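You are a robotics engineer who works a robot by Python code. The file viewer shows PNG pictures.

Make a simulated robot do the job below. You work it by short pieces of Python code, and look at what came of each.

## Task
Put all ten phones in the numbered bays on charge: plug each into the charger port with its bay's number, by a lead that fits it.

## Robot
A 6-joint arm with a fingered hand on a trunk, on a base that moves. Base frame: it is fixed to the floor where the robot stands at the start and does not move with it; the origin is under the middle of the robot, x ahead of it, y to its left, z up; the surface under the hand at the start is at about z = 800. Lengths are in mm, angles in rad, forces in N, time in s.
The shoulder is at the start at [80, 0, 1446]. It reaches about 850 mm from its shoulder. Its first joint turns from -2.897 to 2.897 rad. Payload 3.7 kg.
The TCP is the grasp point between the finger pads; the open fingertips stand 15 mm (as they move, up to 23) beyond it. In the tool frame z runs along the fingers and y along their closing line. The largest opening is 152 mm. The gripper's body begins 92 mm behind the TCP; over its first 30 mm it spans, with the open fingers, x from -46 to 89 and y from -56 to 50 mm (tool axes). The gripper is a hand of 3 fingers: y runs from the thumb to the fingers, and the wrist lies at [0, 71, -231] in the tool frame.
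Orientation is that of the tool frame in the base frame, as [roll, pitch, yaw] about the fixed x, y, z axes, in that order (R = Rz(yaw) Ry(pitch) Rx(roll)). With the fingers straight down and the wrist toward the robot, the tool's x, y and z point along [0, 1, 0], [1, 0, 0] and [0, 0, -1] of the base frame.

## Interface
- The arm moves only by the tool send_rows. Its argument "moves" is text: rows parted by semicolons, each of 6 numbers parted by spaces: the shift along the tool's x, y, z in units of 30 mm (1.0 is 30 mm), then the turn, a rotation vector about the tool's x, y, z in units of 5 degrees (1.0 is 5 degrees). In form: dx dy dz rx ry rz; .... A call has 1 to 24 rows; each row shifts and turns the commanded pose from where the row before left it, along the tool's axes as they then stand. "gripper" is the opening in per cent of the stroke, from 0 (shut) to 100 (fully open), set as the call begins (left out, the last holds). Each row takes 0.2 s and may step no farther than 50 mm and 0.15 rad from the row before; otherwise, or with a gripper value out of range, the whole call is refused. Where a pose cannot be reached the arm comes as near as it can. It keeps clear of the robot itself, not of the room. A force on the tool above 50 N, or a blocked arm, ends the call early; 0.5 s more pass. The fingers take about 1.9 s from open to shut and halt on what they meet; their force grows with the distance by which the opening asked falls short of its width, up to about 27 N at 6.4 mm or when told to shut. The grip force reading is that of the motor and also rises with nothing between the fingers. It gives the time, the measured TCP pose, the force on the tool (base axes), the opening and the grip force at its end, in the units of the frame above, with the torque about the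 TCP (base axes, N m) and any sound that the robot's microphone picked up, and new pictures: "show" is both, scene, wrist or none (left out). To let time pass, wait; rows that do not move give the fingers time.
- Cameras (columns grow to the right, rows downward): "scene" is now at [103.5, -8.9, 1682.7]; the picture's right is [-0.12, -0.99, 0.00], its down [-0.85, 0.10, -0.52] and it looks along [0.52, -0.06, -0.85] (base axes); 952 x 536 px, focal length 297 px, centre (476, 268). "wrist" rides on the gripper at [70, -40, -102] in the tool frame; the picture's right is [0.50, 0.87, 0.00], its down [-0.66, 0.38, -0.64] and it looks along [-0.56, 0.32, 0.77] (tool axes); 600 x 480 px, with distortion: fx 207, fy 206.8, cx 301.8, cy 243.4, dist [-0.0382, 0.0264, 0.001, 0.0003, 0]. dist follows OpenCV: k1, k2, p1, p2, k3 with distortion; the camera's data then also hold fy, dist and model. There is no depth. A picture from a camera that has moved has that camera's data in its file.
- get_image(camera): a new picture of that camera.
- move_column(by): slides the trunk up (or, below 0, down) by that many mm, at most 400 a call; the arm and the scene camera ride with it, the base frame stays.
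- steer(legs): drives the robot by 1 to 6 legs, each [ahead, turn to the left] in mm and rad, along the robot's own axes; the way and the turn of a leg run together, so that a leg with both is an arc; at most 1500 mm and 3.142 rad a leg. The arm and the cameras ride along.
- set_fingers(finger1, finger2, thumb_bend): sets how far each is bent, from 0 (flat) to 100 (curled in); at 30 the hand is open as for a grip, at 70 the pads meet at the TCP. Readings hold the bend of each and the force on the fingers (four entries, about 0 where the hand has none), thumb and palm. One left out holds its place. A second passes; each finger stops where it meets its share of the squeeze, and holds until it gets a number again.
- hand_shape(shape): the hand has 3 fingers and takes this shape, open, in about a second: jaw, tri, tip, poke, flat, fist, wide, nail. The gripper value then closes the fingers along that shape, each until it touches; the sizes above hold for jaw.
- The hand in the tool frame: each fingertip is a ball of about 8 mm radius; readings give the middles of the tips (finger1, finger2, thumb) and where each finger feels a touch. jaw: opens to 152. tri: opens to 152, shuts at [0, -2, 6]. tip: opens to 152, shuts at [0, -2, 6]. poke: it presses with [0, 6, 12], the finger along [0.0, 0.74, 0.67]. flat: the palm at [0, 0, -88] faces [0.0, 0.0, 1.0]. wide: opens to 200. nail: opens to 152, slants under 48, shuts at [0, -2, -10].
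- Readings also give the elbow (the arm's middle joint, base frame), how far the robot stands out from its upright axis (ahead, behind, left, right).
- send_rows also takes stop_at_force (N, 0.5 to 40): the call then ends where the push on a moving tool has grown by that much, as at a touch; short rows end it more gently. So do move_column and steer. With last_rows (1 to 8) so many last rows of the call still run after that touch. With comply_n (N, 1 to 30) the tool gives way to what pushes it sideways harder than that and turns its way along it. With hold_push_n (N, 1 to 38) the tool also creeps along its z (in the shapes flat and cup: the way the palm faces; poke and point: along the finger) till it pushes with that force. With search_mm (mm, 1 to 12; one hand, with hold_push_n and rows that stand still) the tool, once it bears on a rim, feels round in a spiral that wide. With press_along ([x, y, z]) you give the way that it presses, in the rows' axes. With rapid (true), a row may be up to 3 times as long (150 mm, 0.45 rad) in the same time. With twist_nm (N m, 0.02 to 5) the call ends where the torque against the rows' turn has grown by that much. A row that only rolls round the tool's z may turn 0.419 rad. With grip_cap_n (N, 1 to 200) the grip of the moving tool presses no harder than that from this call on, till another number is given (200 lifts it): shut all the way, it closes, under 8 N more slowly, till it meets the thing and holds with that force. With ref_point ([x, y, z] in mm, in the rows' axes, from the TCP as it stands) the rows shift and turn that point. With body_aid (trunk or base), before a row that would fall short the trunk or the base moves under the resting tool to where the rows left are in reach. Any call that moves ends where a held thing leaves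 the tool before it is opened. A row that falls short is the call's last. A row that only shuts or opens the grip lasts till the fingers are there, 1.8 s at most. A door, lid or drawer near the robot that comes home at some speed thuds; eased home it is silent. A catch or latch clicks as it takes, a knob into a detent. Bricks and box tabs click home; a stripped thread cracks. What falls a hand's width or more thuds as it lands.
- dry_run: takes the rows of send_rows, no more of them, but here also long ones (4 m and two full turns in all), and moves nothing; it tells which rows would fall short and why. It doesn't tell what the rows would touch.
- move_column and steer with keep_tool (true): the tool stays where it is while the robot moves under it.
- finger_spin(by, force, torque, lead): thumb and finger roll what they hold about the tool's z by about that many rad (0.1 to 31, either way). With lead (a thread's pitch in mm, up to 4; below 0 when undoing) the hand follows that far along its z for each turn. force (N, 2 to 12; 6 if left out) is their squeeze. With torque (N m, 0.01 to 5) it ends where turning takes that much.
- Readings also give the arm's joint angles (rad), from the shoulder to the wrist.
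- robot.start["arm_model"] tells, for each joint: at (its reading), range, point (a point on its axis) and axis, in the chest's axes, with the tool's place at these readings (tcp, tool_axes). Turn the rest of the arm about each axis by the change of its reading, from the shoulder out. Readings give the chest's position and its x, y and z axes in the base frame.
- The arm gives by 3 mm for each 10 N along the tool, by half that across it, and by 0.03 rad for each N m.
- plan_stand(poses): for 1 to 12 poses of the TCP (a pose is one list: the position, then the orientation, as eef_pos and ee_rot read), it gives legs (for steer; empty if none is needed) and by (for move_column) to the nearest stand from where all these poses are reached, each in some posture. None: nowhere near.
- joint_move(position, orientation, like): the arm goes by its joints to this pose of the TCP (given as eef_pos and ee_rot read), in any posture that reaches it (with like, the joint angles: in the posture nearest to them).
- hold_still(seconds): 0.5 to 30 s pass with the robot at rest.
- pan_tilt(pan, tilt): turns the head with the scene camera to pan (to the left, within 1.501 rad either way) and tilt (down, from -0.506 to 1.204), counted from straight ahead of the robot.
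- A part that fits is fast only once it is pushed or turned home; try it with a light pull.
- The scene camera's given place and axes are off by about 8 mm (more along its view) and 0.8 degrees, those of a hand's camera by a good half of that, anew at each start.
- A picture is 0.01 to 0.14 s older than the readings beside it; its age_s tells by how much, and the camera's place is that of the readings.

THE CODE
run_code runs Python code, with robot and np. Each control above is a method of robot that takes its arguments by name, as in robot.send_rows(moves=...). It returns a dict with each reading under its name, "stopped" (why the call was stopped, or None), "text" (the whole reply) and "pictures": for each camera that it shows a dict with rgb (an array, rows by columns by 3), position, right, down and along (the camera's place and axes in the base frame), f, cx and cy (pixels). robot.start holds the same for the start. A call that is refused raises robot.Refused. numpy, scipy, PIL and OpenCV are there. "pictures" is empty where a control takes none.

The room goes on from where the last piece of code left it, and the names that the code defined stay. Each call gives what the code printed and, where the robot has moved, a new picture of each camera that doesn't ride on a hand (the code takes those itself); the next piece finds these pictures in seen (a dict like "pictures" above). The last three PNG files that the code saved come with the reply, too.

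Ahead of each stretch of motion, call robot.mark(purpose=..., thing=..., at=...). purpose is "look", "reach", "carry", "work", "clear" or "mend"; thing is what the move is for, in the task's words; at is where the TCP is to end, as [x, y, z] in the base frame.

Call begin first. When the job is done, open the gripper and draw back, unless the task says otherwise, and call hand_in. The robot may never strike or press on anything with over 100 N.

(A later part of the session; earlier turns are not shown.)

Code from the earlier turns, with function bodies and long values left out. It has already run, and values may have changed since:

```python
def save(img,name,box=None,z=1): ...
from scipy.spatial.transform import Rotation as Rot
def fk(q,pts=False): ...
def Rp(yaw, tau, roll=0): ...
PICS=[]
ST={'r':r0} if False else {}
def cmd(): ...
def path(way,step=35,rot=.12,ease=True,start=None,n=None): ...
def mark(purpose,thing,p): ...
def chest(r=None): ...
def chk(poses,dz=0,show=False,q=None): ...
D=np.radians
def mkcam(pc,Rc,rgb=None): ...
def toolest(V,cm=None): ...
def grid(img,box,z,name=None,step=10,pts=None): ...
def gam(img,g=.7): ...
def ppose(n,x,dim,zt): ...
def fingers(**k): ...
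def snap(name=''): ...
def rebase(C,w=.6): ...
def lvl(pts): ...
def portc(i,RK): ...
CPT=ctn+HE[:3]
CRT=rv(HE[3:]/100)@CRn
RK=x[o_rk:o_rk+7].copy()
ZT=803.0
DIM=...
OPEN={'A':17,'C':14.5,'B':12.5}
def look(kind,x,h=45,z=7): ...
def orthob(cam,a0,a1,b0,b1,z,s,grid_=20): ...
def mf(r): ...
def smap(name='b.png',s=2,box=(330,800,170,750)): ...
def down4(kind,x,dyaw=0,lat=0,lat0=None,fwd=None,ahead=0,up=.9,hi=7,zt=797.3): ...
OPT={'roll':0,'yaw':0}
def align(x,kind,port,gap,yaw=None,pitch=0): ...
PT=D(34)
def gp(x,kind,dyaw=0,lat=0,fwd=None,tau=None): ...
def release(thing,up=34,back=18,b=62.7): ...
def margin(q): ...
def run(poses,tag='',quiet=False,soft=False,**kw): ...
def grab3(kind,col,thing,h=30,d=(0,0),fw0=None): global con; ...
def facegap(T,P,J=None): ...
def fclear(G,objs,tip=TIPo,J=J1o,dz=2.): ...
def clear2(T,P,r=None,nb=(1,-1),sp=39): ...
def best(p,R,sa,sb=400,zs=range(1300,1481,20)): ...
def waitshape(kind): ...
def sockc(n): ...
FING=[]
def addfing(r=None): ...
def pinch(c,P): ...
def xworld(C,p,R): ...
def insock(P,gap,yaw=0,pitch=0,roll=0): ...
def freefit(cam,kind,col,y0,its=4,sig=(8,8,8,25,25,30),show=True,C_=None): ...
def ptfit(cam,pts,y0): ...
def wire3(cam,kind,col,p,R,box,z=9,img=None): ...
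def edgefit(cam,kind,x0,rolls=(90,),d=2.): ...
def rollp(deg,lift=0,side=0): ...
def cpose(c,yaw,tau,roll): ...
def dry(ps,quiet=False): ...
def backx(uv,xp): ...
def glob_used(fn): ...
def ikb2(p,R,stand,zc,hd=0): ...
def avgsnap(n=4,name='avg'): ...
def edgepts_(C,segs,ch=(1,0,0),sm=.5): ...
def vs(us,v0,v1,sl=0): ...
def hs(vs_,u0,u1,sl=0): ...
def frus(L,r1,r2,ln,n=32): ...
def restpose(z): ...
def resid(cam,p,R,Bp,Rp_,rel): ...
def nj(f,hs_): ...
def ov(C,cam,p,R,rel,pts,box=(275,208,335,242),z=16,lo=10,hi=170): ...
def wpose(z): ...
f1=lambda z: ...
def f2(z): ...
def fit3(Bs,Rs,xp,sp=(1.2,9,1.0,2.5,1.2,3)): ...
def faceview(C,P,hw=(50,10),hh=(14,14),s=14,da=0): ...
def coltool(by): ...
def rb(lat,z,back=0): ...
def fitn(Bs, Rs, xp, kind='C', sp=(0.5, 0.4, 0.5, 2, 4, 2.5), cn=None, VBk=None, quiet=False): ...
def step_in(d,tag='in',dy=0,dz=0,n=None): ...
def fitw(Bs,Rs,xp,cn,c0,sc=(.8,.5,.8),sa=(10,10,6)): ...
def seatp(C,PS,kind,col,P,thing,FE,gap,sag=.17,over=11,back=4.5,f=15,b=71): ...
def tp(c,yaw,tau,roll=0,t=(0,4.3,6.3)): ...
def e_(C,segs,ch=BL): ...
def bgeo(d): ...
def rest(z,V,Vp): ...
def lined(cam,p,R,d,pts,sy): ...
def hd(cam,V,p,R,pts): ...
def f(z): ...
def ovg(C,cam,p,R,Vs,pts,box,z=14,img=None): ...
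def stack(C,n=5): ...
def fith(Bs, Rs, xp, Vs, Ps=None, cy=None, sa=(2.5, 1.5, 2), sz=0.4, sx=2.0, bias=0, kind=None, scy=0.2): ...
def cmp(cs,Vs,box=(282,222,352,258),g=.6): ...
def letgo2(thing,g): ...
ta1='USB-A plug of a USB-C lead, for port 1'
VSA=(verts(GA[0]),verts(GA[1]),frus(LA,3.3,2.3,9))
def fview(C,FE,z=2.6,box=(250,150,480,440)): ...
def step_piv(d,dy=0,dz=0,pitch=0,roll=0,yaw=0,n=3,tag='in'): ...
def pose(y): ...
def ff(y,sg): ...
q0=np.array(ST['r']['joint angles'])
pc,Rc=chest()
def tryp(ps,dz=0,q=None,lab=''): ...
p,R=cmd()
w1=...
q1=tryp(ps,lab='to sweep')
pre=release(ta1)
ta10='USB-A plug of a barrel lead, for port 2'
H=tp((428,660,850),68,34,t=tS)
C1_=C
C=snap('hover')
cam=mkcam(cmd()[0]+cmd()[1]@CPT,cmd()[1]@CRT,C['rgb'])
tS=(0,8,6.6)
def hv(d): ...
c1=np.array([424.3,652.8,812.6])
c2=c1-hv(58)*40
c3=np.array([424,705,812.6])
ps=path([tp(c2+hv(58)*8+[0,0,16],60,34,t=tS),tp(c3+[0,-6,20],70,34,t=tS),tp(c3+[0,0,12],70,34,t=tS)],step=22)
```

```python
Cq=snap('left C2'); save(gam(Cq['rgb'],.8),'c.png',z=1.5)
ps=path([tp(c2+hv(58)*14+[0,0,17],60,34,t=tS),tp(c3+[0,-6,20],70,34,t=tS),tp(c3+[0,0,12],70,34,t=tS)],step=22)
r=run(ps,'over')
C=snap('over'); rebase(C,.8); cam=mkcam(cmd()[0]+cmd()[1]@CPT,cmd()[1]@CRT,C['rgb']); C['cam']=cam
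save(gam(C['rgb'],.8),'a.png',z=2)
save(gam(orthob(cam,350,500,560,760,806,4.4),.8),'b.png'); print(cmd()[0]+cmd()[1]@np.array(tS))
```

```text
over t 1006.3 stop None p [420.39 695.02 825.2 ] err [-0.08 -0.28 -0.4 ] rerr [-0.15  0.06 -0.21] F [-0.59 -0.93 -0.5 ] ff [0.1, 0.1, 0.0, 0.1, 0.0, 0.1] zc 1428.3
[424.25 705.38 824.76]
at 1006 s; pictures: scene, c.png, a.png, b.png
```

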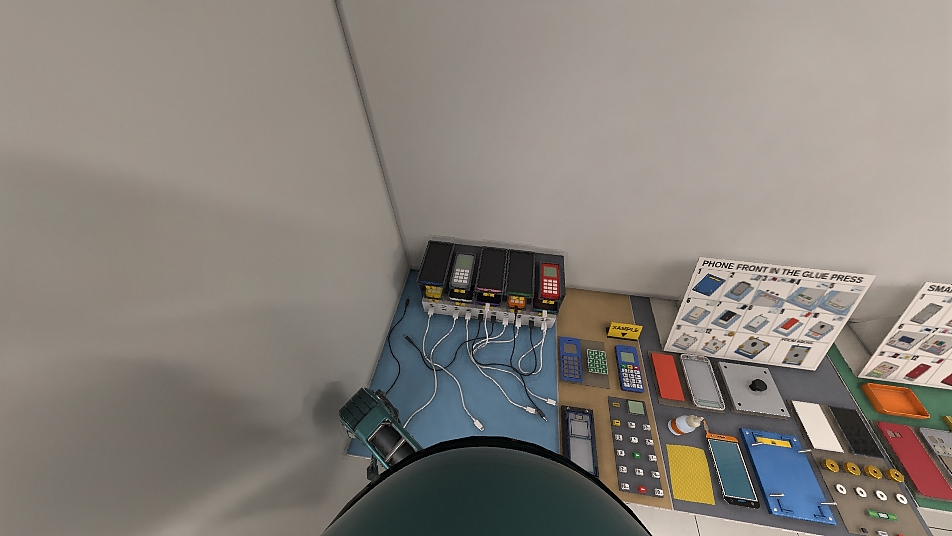

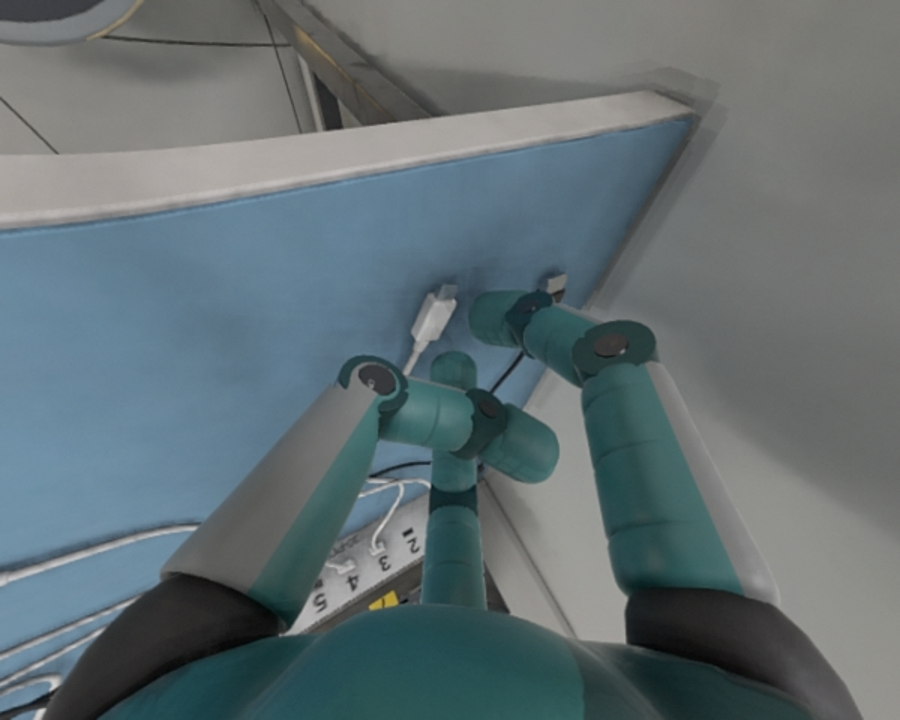

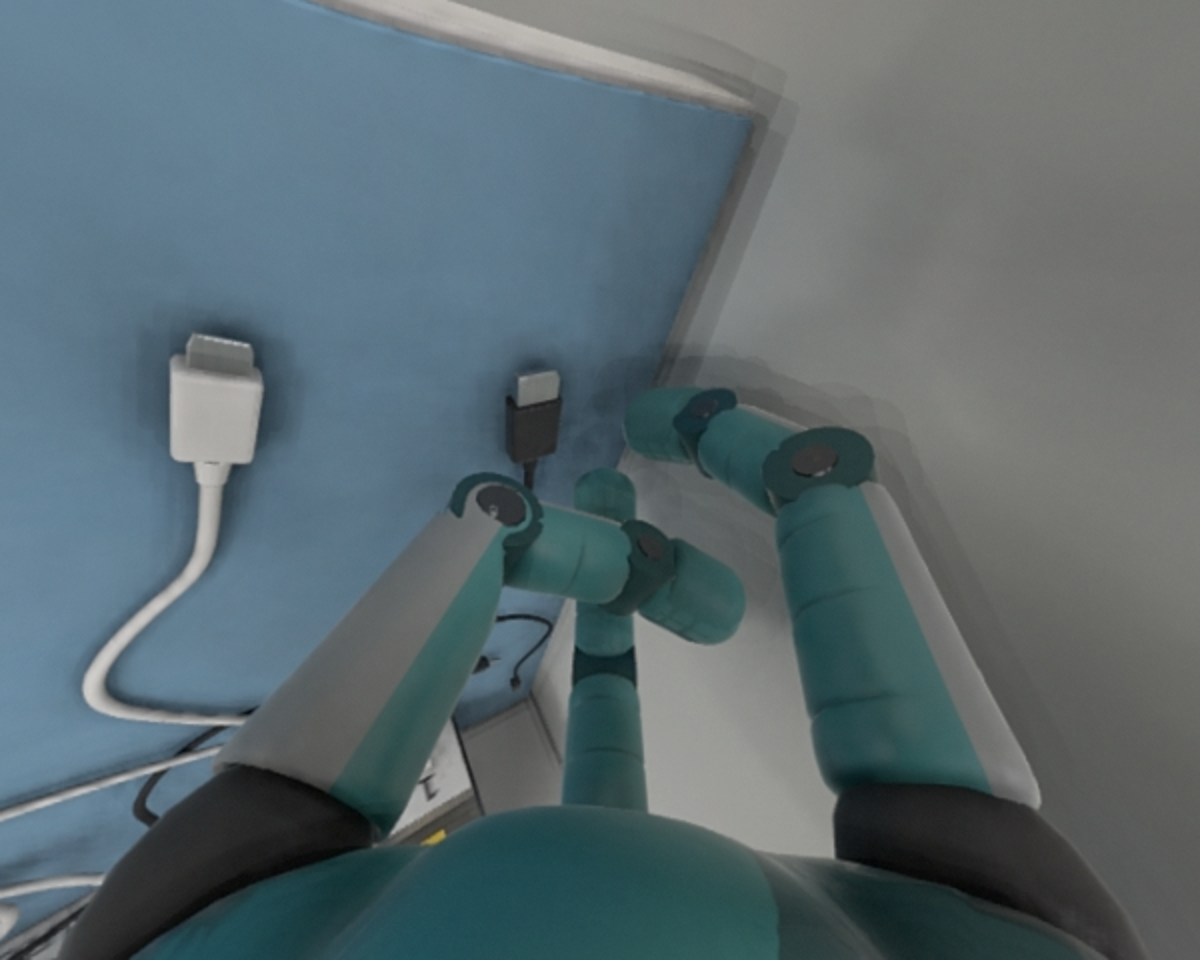

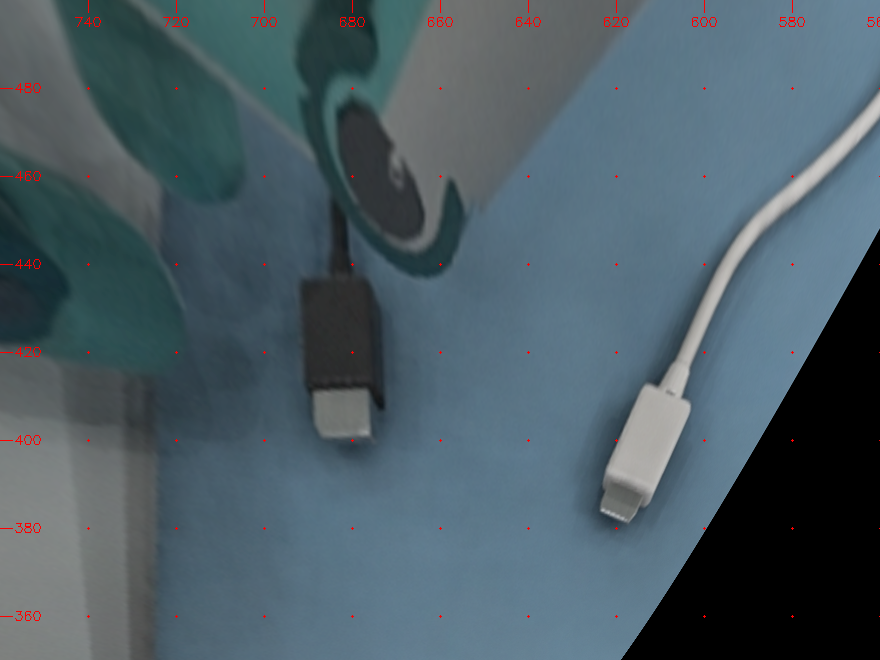

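```python
c3=np.array([422.5,705,812.8]); c4=c3-hv(78)*39
mark('work',ta10,tp(c4,72,34,t=tS)[0])
ps=path([tp(c3,74,34,t=tS)],step=8,ease=False)+path([tp(c4,72,34,t=tS)],step=12,start=tp(c3,74,34,t=tS))
r=run(ps,'nudge A10',soft=True)
Cq=snap('nudged'); rebase(Cq,.8); cam=mkcam(cmd()[0]+cmd()[1]@CPT,cmd()[1]@CRT,Cq['rgb']); Cq['cam']=cam
save(gam(Cq['rgb'],.8),'a.png',z=2)
save(gam(orthob(cam,350,500,560,760,806,4.4),.8),'b.png'); print(cmd()[0]+cmd()[1]@np.array(tS))
```

```text
nudge A10 t 1007.9 stop None p [409.66 655.79 812.8 ] err [-1.54 -1.24 -1.  ] rerr [-0.06  0.14  0.19] F [ 0.14 -1.12 -0.3 ] ff [0.0, 0.2, 0.0, 0.1, 0.0, 0.0] zc 1428.3
[413.41 666.14 812.07]
at 1008 s; pictures: scene, a.png, b.png
```

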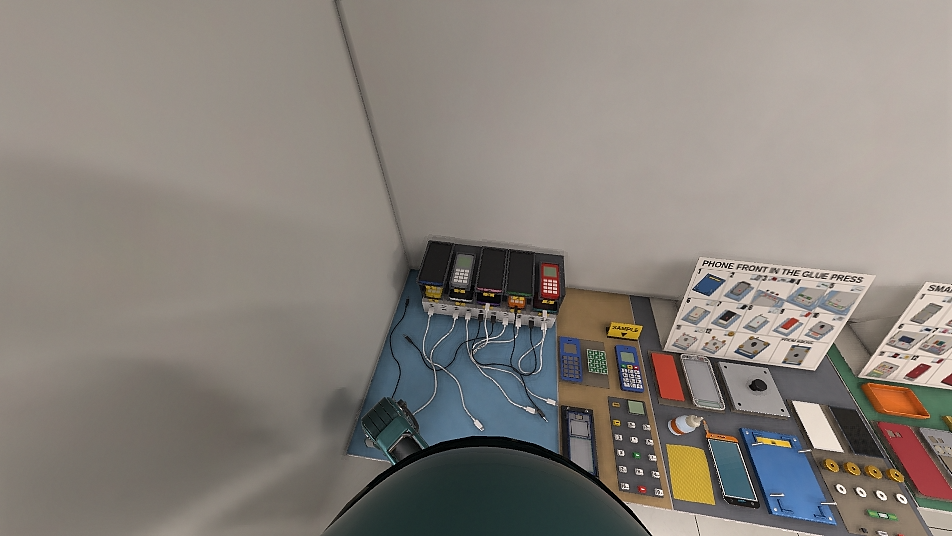

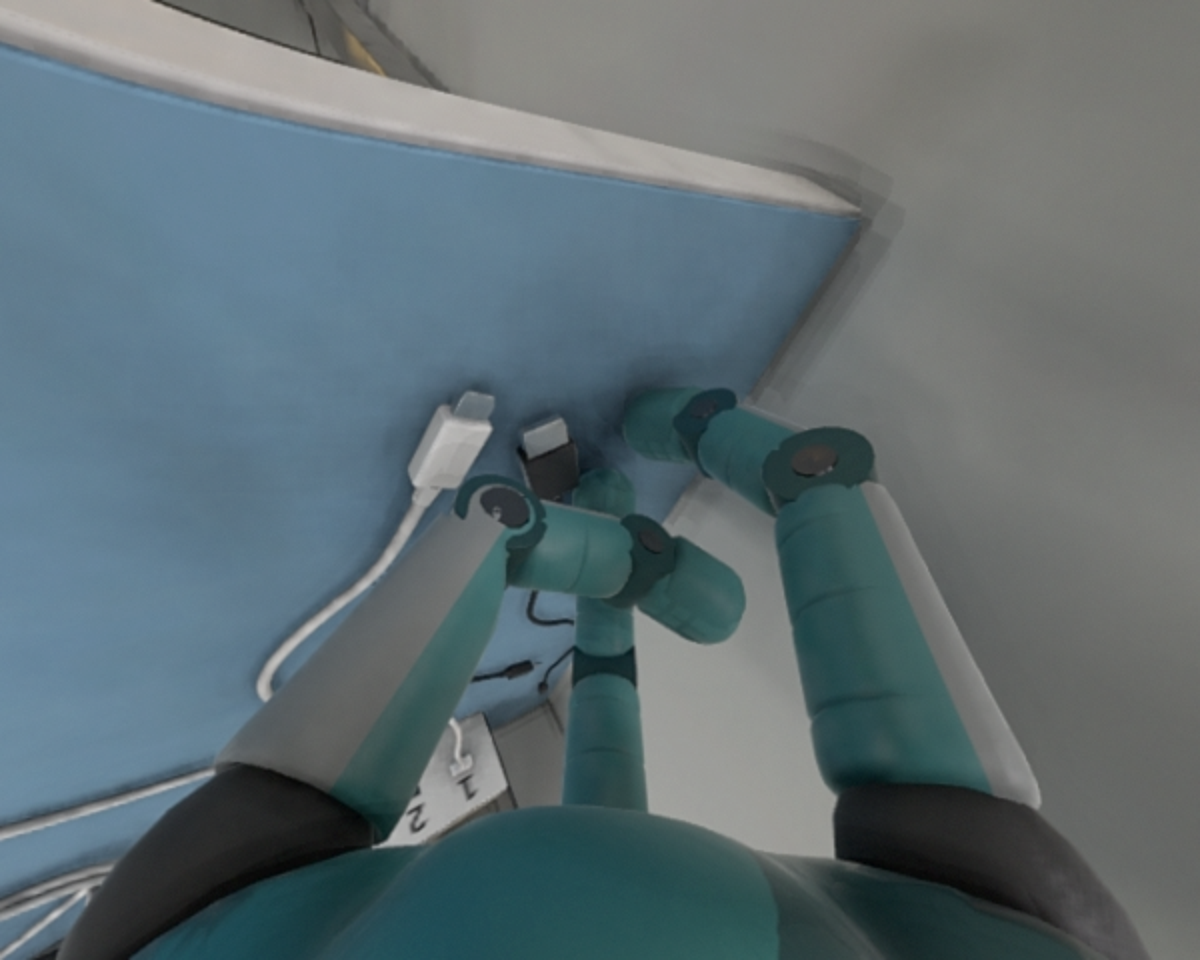

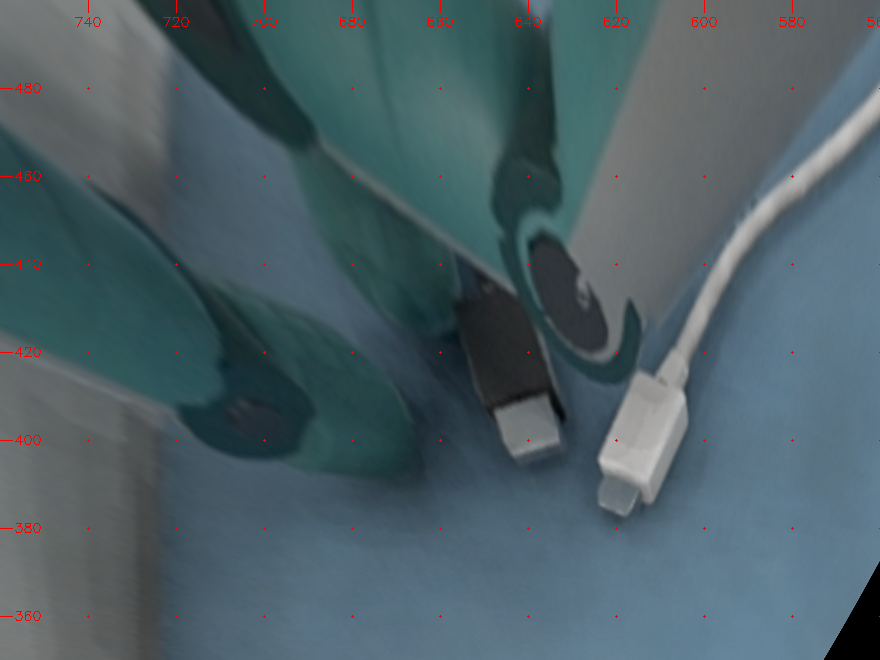

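```python
xA=np.array([404.5,639,D(198)]); G=gp(xA,'A',dyaw=D(-7),fwd=20.5)
p,R=cmd()
mark('reach',ta10,G[0])
ps1=path([(p+hv(72)*3+[0,0,8],R),(p+hv(72)*1+[0,0,24],Rp(D(84),D(34)))],step=12,ease=False)
ps2=path([(np.array([420,640,846.]),Rp(D(130),D(34))),(G[0]+[0,0,40],Rp(D(180),D(34))),(G[0]+[0,0,32],G[1])],start=ps1[-1],step=30,rot=.135)
print(chk(ps1+ps2+[G])[:2],len(ps2))
r=run(ps1,'up',quiet=True,soft=True)
r=run(ps2,'hover',gripper=OPEN['A']); waitshape('A'); fingers(thumb_bend=100)
C=snap('hover'); rebase(C,.8); xA=look('A',xA)
```

```text
(np.float64(0.284), np.float64(0.0)) 16
hover t 1012.6 stop None p [424.01 643.94 827.9 ] err [-0.2  -0.56  0.3 ] rerr [ 0.26 -0.11  0.38] F [ 0.29 -0.6   0.1 ] ff [0.1, 0.0, 0.0, 0.0, 0.0, 0.0] zc 1428.3
fingers None [70.0, 70.0, 95.0] [(20.9, -10.0), (21.4, -9.9), (-24.3, -34.9)] [0.0, 0.0, 0.1, 0.1, 0.0, 0.1]
plug [407.53 640.38] 198.8 shift [3.03 1.38] 1.11 157 165
at 1014 s; pictures: scene, a.png
```

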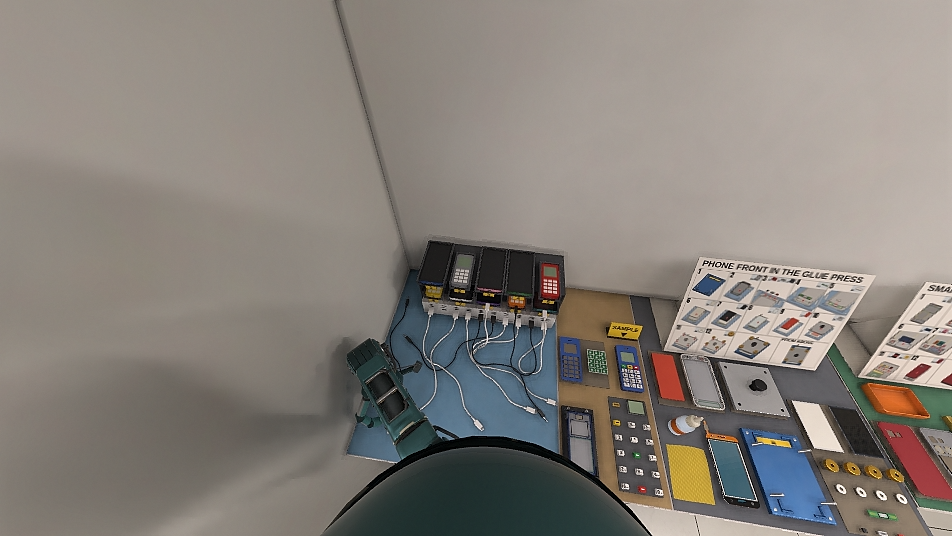

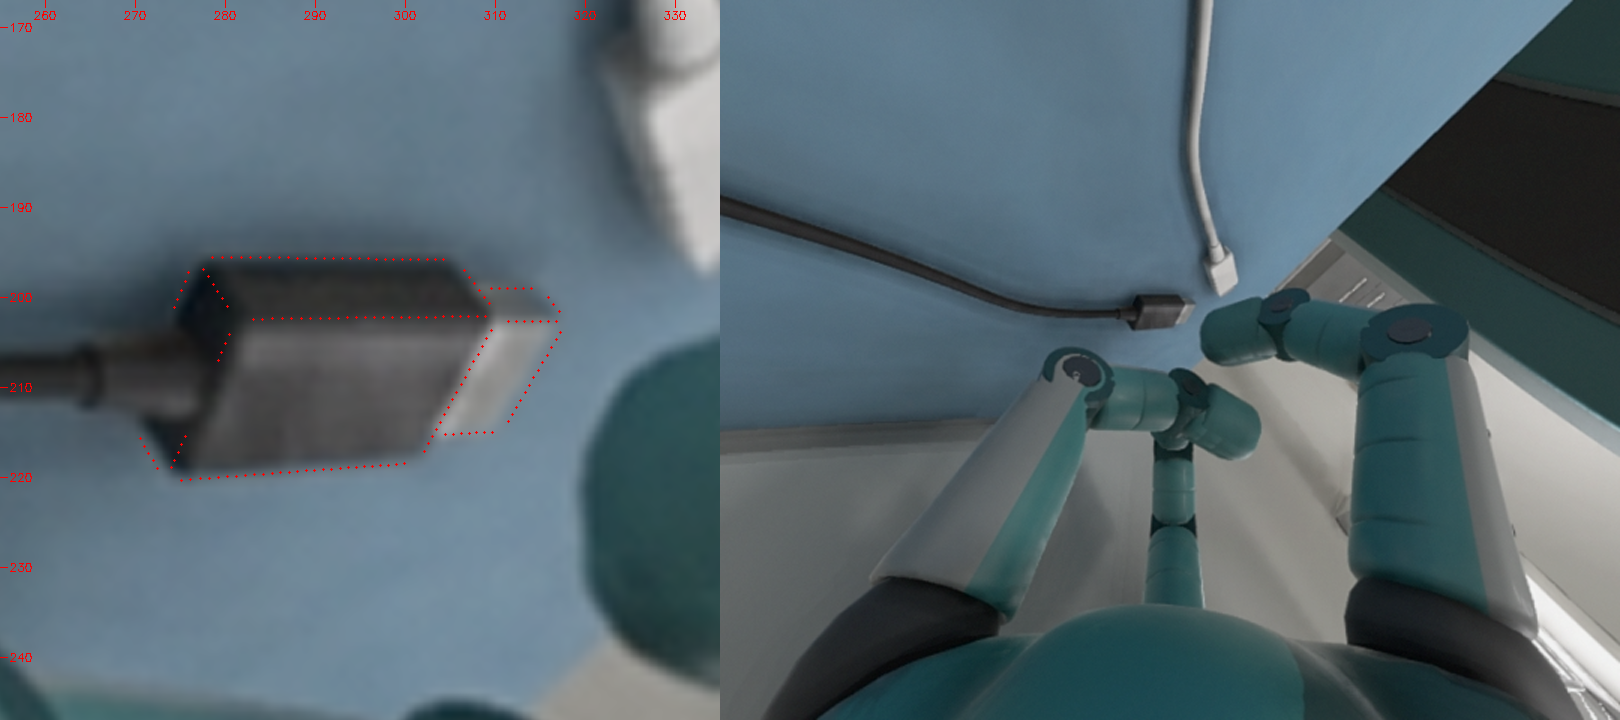

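```python
G=gp(xA,'A',dyaw=D(-6),fwd=20.5); print(fclear(G,[('C',np.array([387,617,D(157)])),('A',xA)]))
ok=down4('A',xA,D(-6),0,None,20.5,up=1.6,zt=797.3)
Cpre=PICS[-1]; Cpre['T']=toolest(Cpre); cam=mkcam(Cpre['T'][0]+Cpre['T'][1]@CPT,Cpre['T'][1]@CRT,Cpre['rgb']); pq,Rq=ppose(0,xA,DIM['A'],ZT)
save(ovg(Cpre,cam,pq,Rq,VSA,[],(270,205,360,270),z=10),'a.png')
```

```text
[[10.5, 3.2], [42.0, 2.5]]
{'a touch in row 6; it went on from row 7': ''}
touch t 1017.1 stop None p [427.45 646.6  797.8 ] err [0.31 0.32 2.7 ] rerr [-0.    0.01 -0.53] F [-0.34 -0.12  0.1 ] ff [0.0, 0.0, 0.0, 0.0, 0.0, 0.0] zc 1428.3
z 797.9 ok True []
at 1017 s; pictures: scene, b.png, a.png
```

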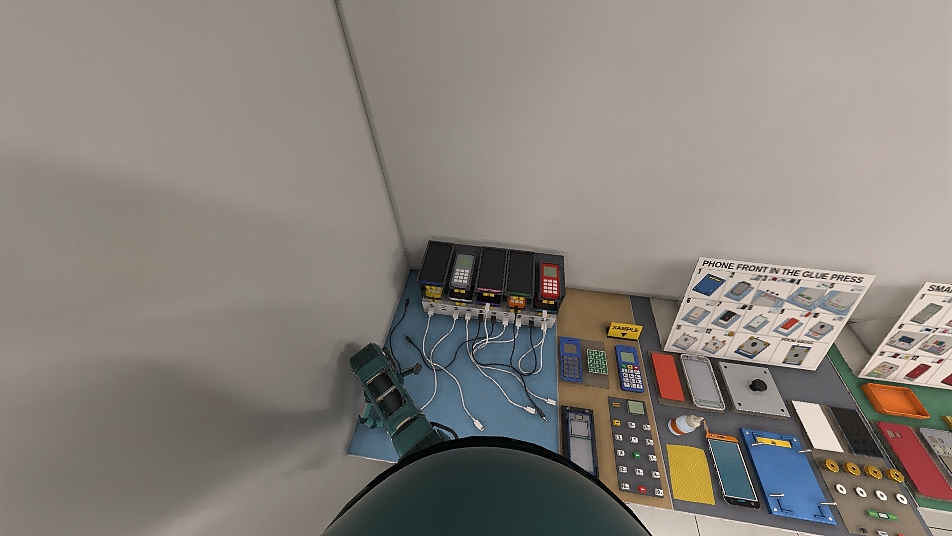

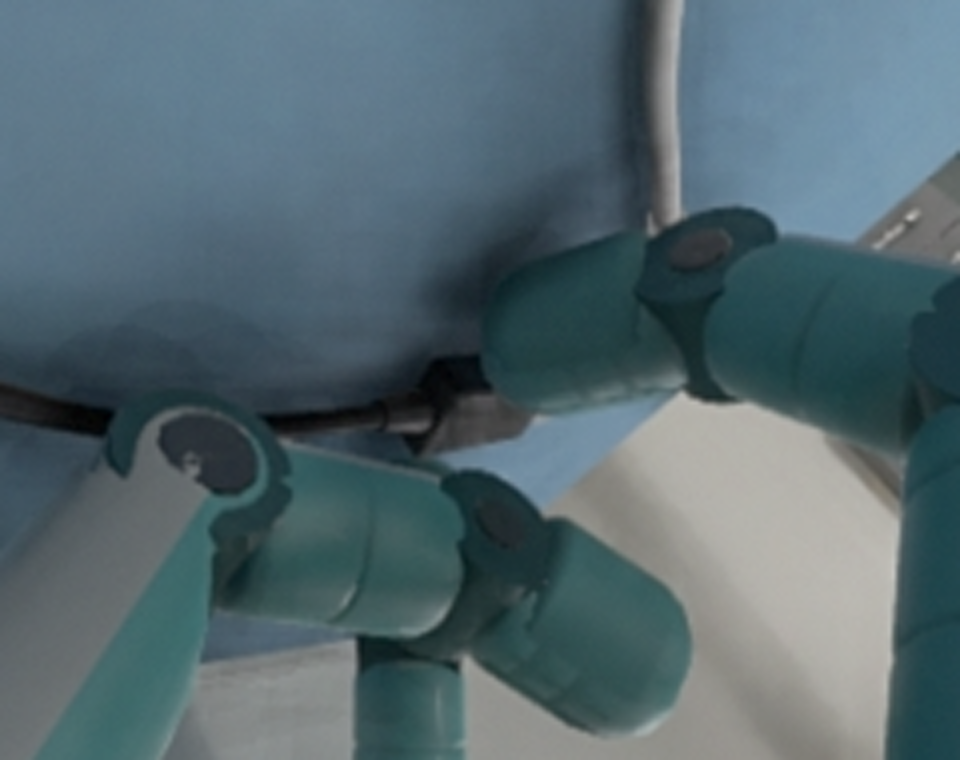

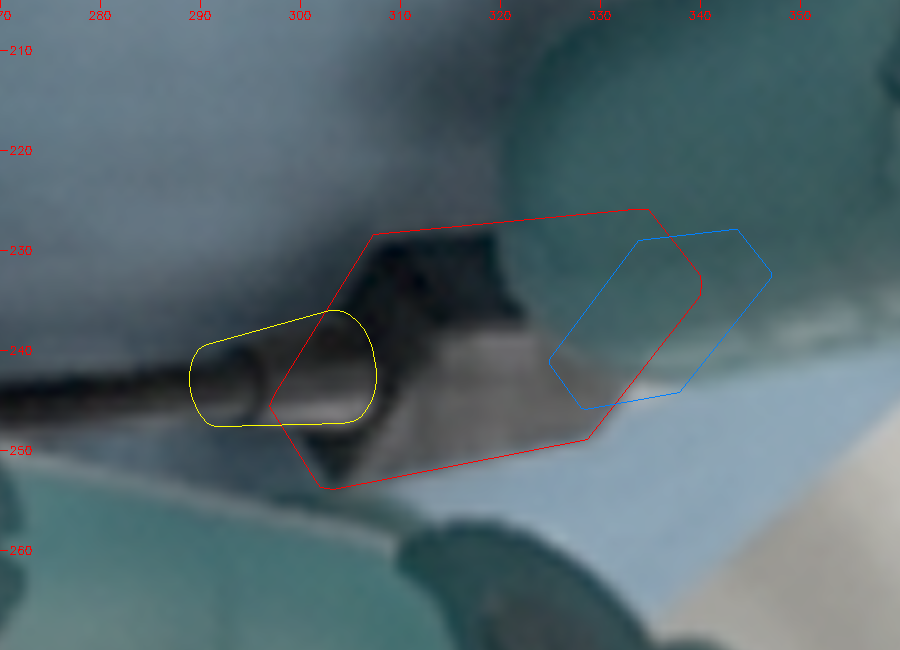

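```python
xpre=xworld(Cpre,pq,Rq); print(xpre)
kind='A'; col='k'; FING.clear()
x=grab3('A','k',ta10,h=32,d=(0,-6),fw0=19.5); addfing(); print(ST['r']['finger forces'],mf(ST['r']))
C=PICS[-1]; save(gam(C['rgb'],.8),'b.png',z=1.5)
```

```text
[22.01  1.92  7.11  6.44 -3.99  0.41]
fingers None [71.0, 72.0, 100.0] [(18.2, -9.1), (15.9, -12.6), (-29.1, -40.6)] [14.4, 14.3, 0.0, 0.1, 0.1, 0.0]
closed [array([ 2.8, 16.1, 12.1]), array([  0.8, -13.6,  15. ])] [-0.03 -0.19  0.77]
lift t 1019.5 stop None p [427.96 640.39 830.1 ] err [0.82 0.12 3.  ] rerr [-0.08 -0.18 -0.24] F [ 0.14  0.02 -0.5 ] ff [14.2, 14.3, 0.0, 0.1, 0.0, 0.0] zc 1428.3
[array([ 2.8, 16.1, 12.1]), array([  0.6, -14. ,  14.9])] [array([7.1, 9. , 7.5]), array([ 5.3, -6.6,  8.7])]
con [6.17 1.13 8.12]
edge [ 22.4  -0.9   7.2  -7.4  -3.6 -11.5]
photo [ 20.54  -1.04   8.47  -8.43  -0.99 -11.5 ] rms 8.0 contact [-14.5   0.2  -0.6]
[14.2, 14.3, 0.0, 0.1, 0.0, 0.0] [ 0.14  0.02 -0.5 ]
at 1019 s; pictures: scene, a.png, b.png
```

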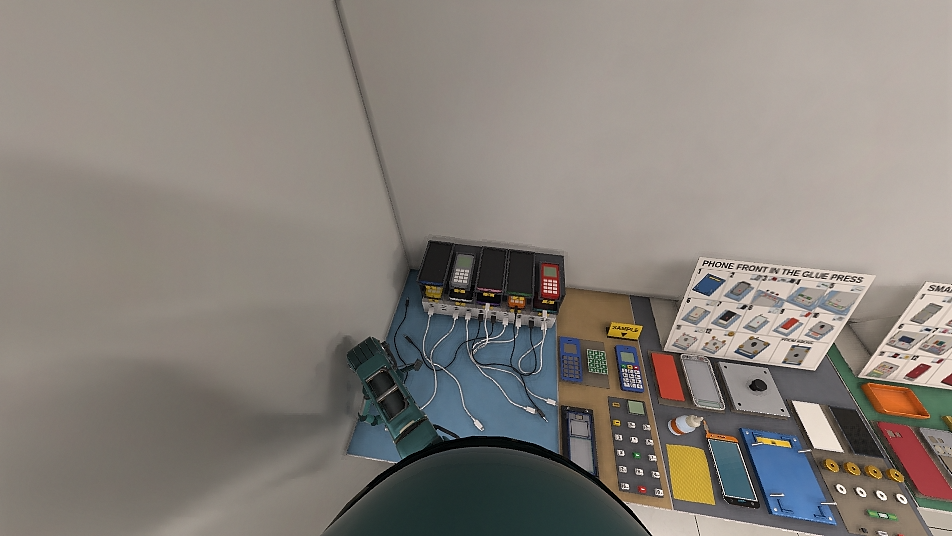

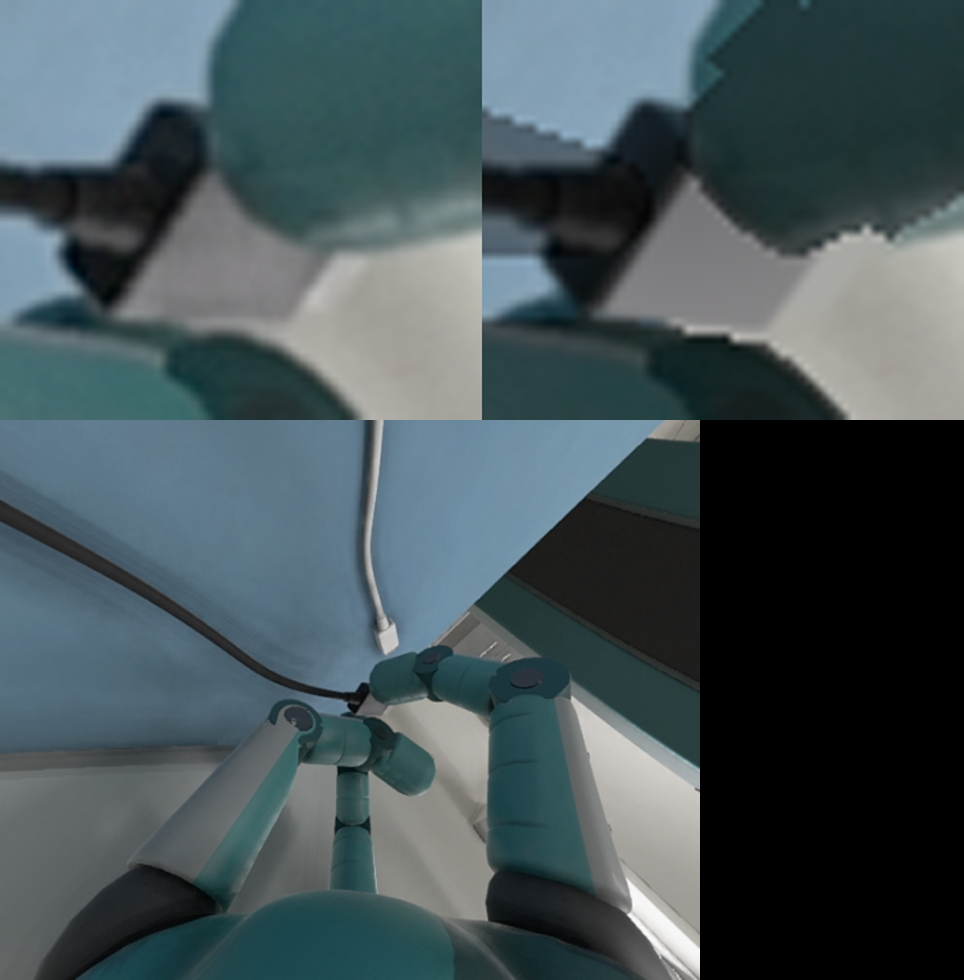

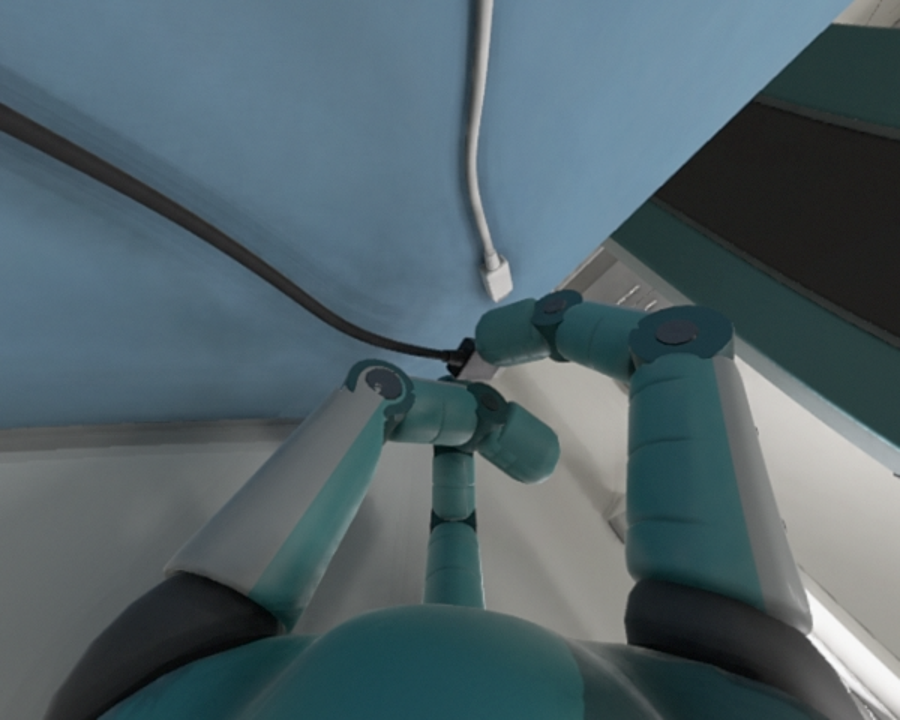

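```python
P=portc(2,RK); print(OPT,P)
T=align(x,'A',P,-4.3); print(T[0],Rot.from_matrix(T[1]@Rp(0,D(30)).T).as_euler('ZYX',degrees=True)); print(facegap(T,P)); print(clear2(T,P))
def W(a,b,z,yw,ta,ro=0): return (np.array([a,b,z],float),Rp(D(yw),D(ta),D(ro)))
for way in ([W(432,630,865,175,34),W(440,610,905,125,36),W(455,590,950,70,46),W(490,585,1020,25,60),W(525,595,1095,3,76),W(545,605,1145,0,86)],
            [W(432,630,865,175,34),W(440,615,900,125,36),W(460,600,940,70,48),W(495,595,1010,20,62),W(525,605,1090,-4,78),W(535,610,1145,-6,90)]):
    ps=path(way,step=40,rot=.14); c=chk(ps); print(len(ps),c[:2]); print(np.round([margin(q) for q in c[2]],2)); print(c[2][-1])
    q=c[2][-1]; print(fk(q,pts=True) if False else '')
```

```text
{'roll': 0, 'yaw': 0, 'pitch': 0} [749.47 564.13 836.07]
[724.64 564.19 827.03] [ 7.51 -2.63 11.24]
[[np.float64(12.9), np.float64(19.9)], [np.float64(2.5), np.float64(4.6)]]
[6.8, -2.4]
28 (np.float64(0.083), np.float64(0.0))
[0.5  0.43 0.36 0.32 0.28 0.24 0.21 0.17 0.13 0.11 0.1  0.1  0.09 0.1  0.1  0.11 0.14 0.18 0.16 0.13 0.11 0.09 0.08 0.09 0.11 0.12 0.14 0.15]
[-1.23 -0.11  0.    2.41 -0.79 -1.86  0.84]

29 (np.float64(0.088), np.float64(0.0))
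[0.5  0.43 0.36 0.32 0.29 0.25 0.22 0.19 0.15 0.14 0.13 0.14 0.14 0.15 0.17 0.19 0.23 0.26 0.23 0.2  0.18 0.17 0.17 0.17 0.17 0.11 0.09 0.11 0.12]
[-1.32 -0.07  0.    2.29 -0.93 -1.89  0.98]
at 1019 s; pictures: none, as the robot has not moved
```

```python
way=[W(432,630,865,175,34),W(440,615,900,125,36),W(460,600,940,70,48),W(495,595,1010,20,62),W(527,602,1090,-3,78),W(537,604,1140,-5,88)]
ps=path(way,step=36,rot=.13); c=chk(ps); print(len(ps),c[:2])
mark('carry',ta10,align(x,'A',P,13)[0])
r=run(ps,'raise')
C=snap('top'); save(gam(C['rgb'],.8),'a.png',z=1.5); S=smap('b.png',box=(330,830,380,760),s=2.2)
```

```text
31 (np.float64(0.102), np.float64(0.0))
raise t 1026.7 stop None p [ 537.33  605.28 1143.9 ] err [0.33 1.28 3.9 ] rerr [-0.02 -0.27 -0.1 ] F [ 0.51  0.49 -1.2 ] ff [11.6, 15.3, 0.1, 0.1, 0.0, 0.0] zc 1428.3
at 1028 s; pictures: scene, a.png, b.png
```

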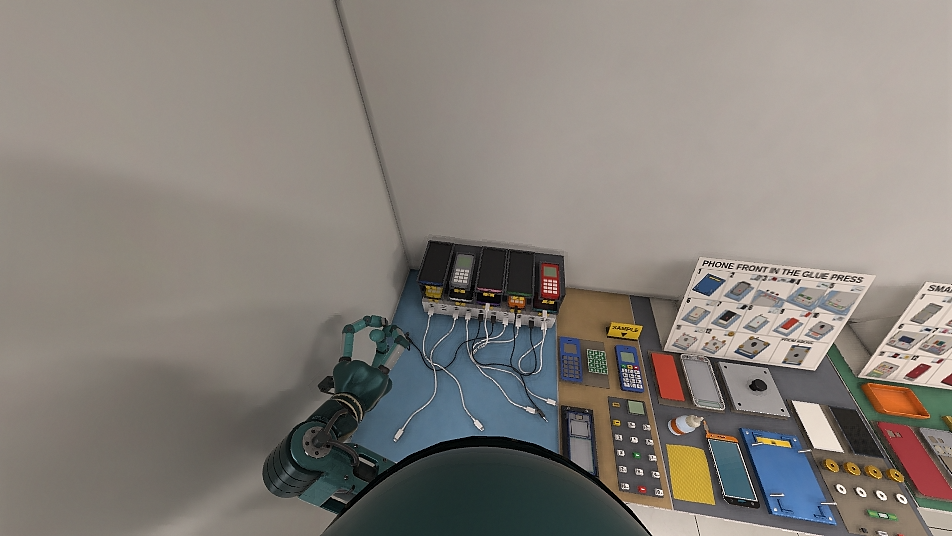

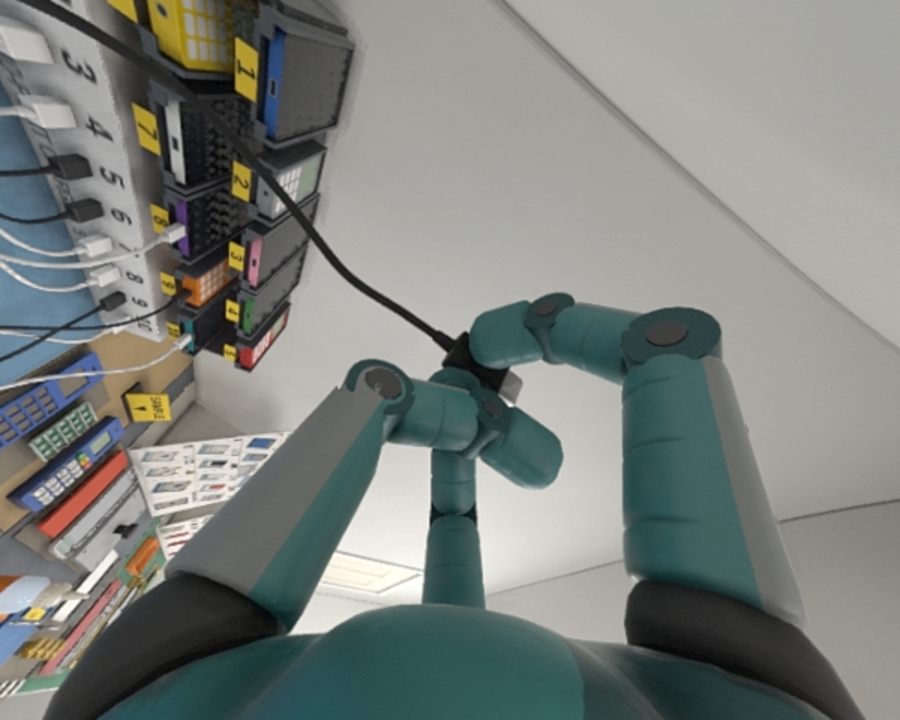

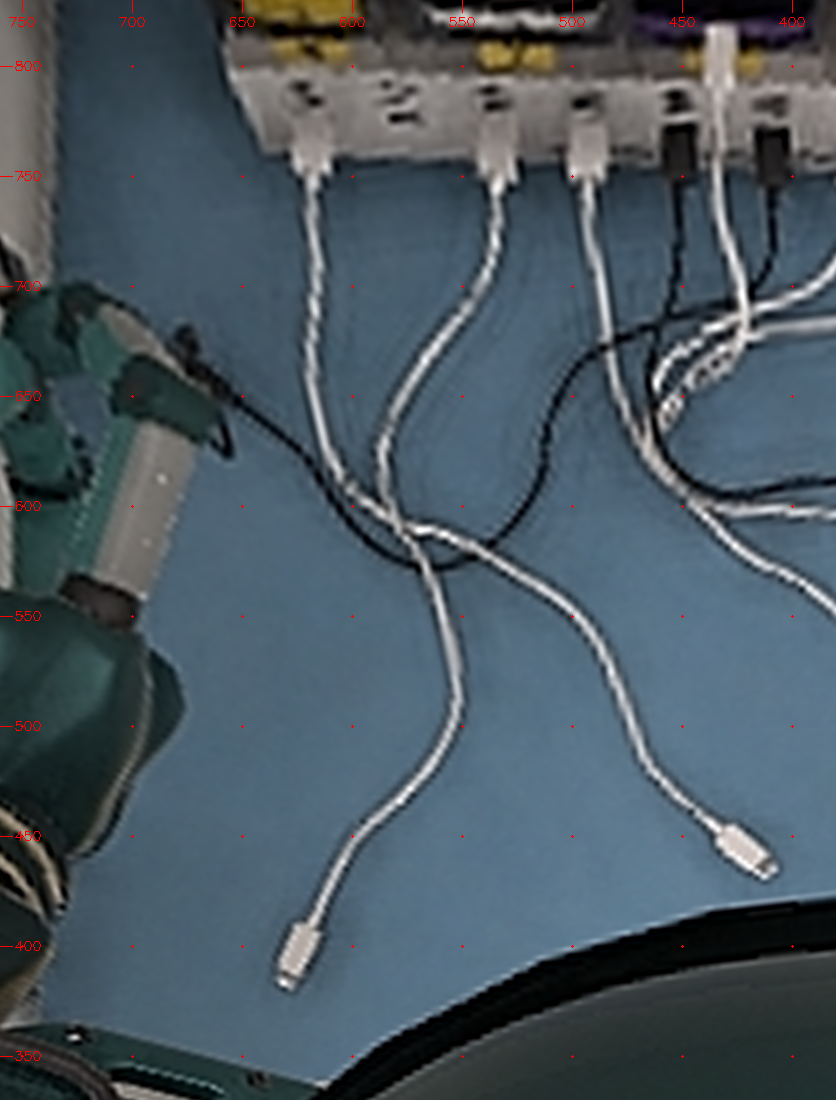

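```python
Ss=[robot.get_image(camera='scene')['pictures']['scene'] for i in range(5)]
S=dict(Ss[0]); S['rgb']=np.mean([s['rgb'] for s in Ss],0).astype(np.uint8)
save(grid(gam(S['rgb'],.6),(345,300,445,385),10),'a.png')
r=ST['r']; print(lvl(r['fingertips'][:2]),lvl(r['touch'][:2]),r['bend'])
save(grid(gam(C['rgb'],.6),(270,200,370,290),9),'b.png')
```

```text
[array([ 2.8, 13.8, 11. ]), array([-8.2, -5.9, 19.3])] [array([7.6, 7.3, 5.8]), array([-3.6, -0.5, 17. ])] [71.0, 79.0, 100.0]
at 1028 s; pictures: a.png, b.png
```

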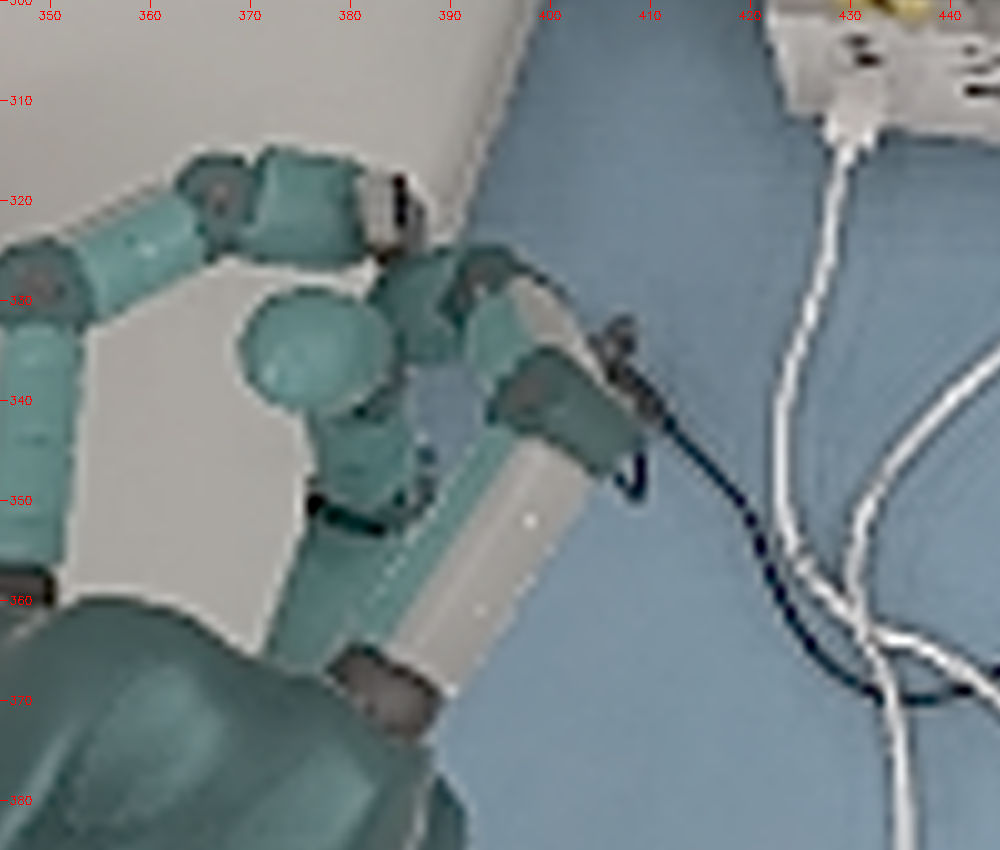

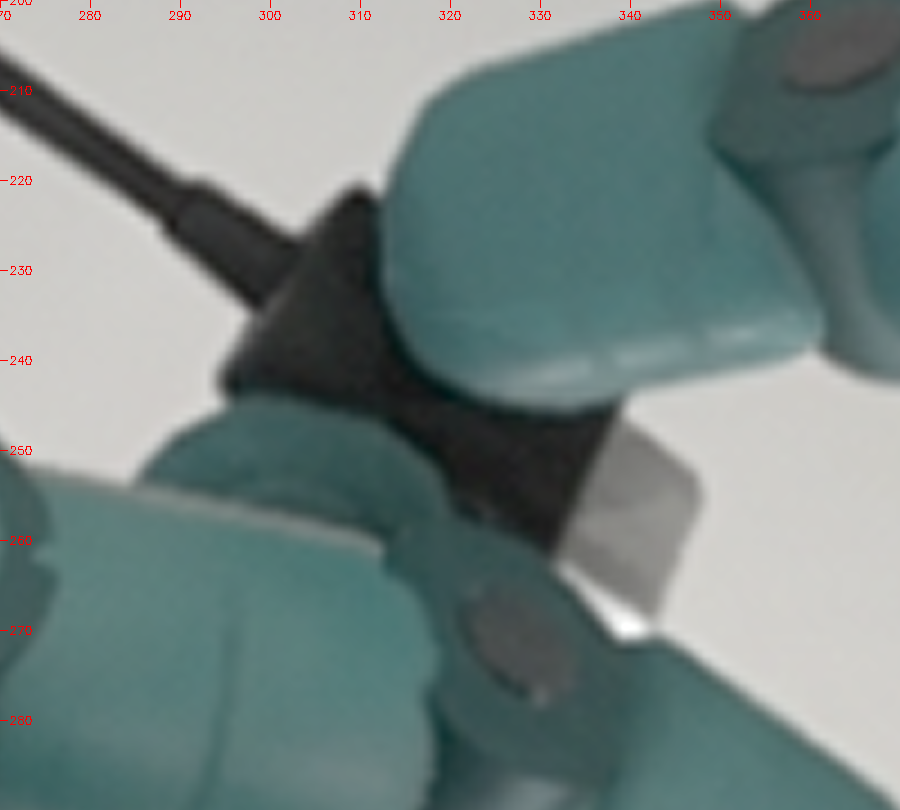

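```python
nm=[(i,c['name']) for i,c in enumerate(PICS)][-14:]; print(nm)
ids=[i for i,n in nm if n in('nudged','over')]
ims=[grid(gam(PICS[ids[-1]]['rgb'],.8),(250,195,300,245),9),grid(gam(PICS[ids[-2]]['rgb'],.8),(245,175,295,225),9)]
c_=[c for c in PICS if c['name']=='port1 done'][-1]; ims.append(grid(gam(c_['rgb'],.7),(285,215,325,255),11.25))
save(np.hstack([i[:450,:450] for i in ims]),'a.png')
for nm_,pt,ta in (('port2',portc(2,RK)+[-20,0,-5],32),('ph6',sockc(6)+[-20,0,-6],34),('ph7',sockc(7)+[-18,0,-6],34),('ph1',sockc(1)+[-18,0,-6],34),('ph2',sockc(2)+[-20,0,-6],34),('ph3',sockc(3)+[-18,0,-6],34),('ph5',sockc(5)+[-20,0,-6],34)):
    print(nm_,[(sa,best(pt+[14,0,0],Rp(0,D(ta)),sa),best(pt-[25,0,-25],Rp(0,D(ta)),sa)) for sa in (100,125,150)])
```

```text
[(447, 'pads'), (448, 'pads'), (449, 'pulled'), (450, 'port1 done'), (451, 'hover'), (452, 'nudged'), (453, 'left C2'), (454, 'over'), (455, 'nudged'), (456, 'hover'), (457, 'hover'), (458, 'down'), (459, 'lift'), (460, 'top')]
port2 [(100, (1300, 1340, np.float64(0.32)), (1340, 1420, np.float64(0.4))), (125, (1300, 1380, np.float64(0.37)), (1360, 1460, np.float64(0.4))), (150, (1320, 1420, np.float64(0.38)), (1360, 1480, np.float64(0.44)))]
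ph6 [(100, (1320, 1420, np.float64(0.32)), (1400, 1480, np.float64(0.4))), (125, (1360, 1440, np.float64(0.38)), (1400, 1480, np.float64(0.4))), (150, (1380, 1480, np.float64(0.39)), (1420, 1480, np.float64(0.33)))]
ph7 [(100, (1360, 1440, np.float64(0.38)), (1400, 1480, np.float64(0.4))), (125, (1380, 1480, np.float64(0.38)), (1420, 1480, np.float64(0.33))), (150, (1400, 1480, np.float64(0.47)), (1440, 1480, np.float64(0.27)))]
ph1 [(100, (1400, 1480, np.float64(0.3)), (1460, 1480, np.float64(0.21))), (125, (1420, 1480, np.float64(0.36)), (1480, 1480, np.float64(0.14))), (150, (1440, 1480, np.float64(0.27)), None)]
ph2 [(100, (1420, 1480, np.float64(0.33)), (1480, 1480, np.float64(0.11))), (125, (1440, 1480, np.float64(0.24)), None), (150, (1460, 1480, np.float64(0.17)), None)]
ph3 [(100, (1440, 1480, np.float64(0.3)), (1480, 1480, np.float64(0.09))), (125, (1460, 1480, np.float64(0.21)), None), (150, (1480, 1480, np.float64(0.15)), None)]
ph5 [(100, (1420, 1480, np.float64(0.35)), (1480, 1480, np.float64(0.12))), (125, (1440, 1480, np.float64(0.25)), None), (150, (1460, 1480, np.float64(0.18)), None)]
at 1028 s; pictures: a.png
```

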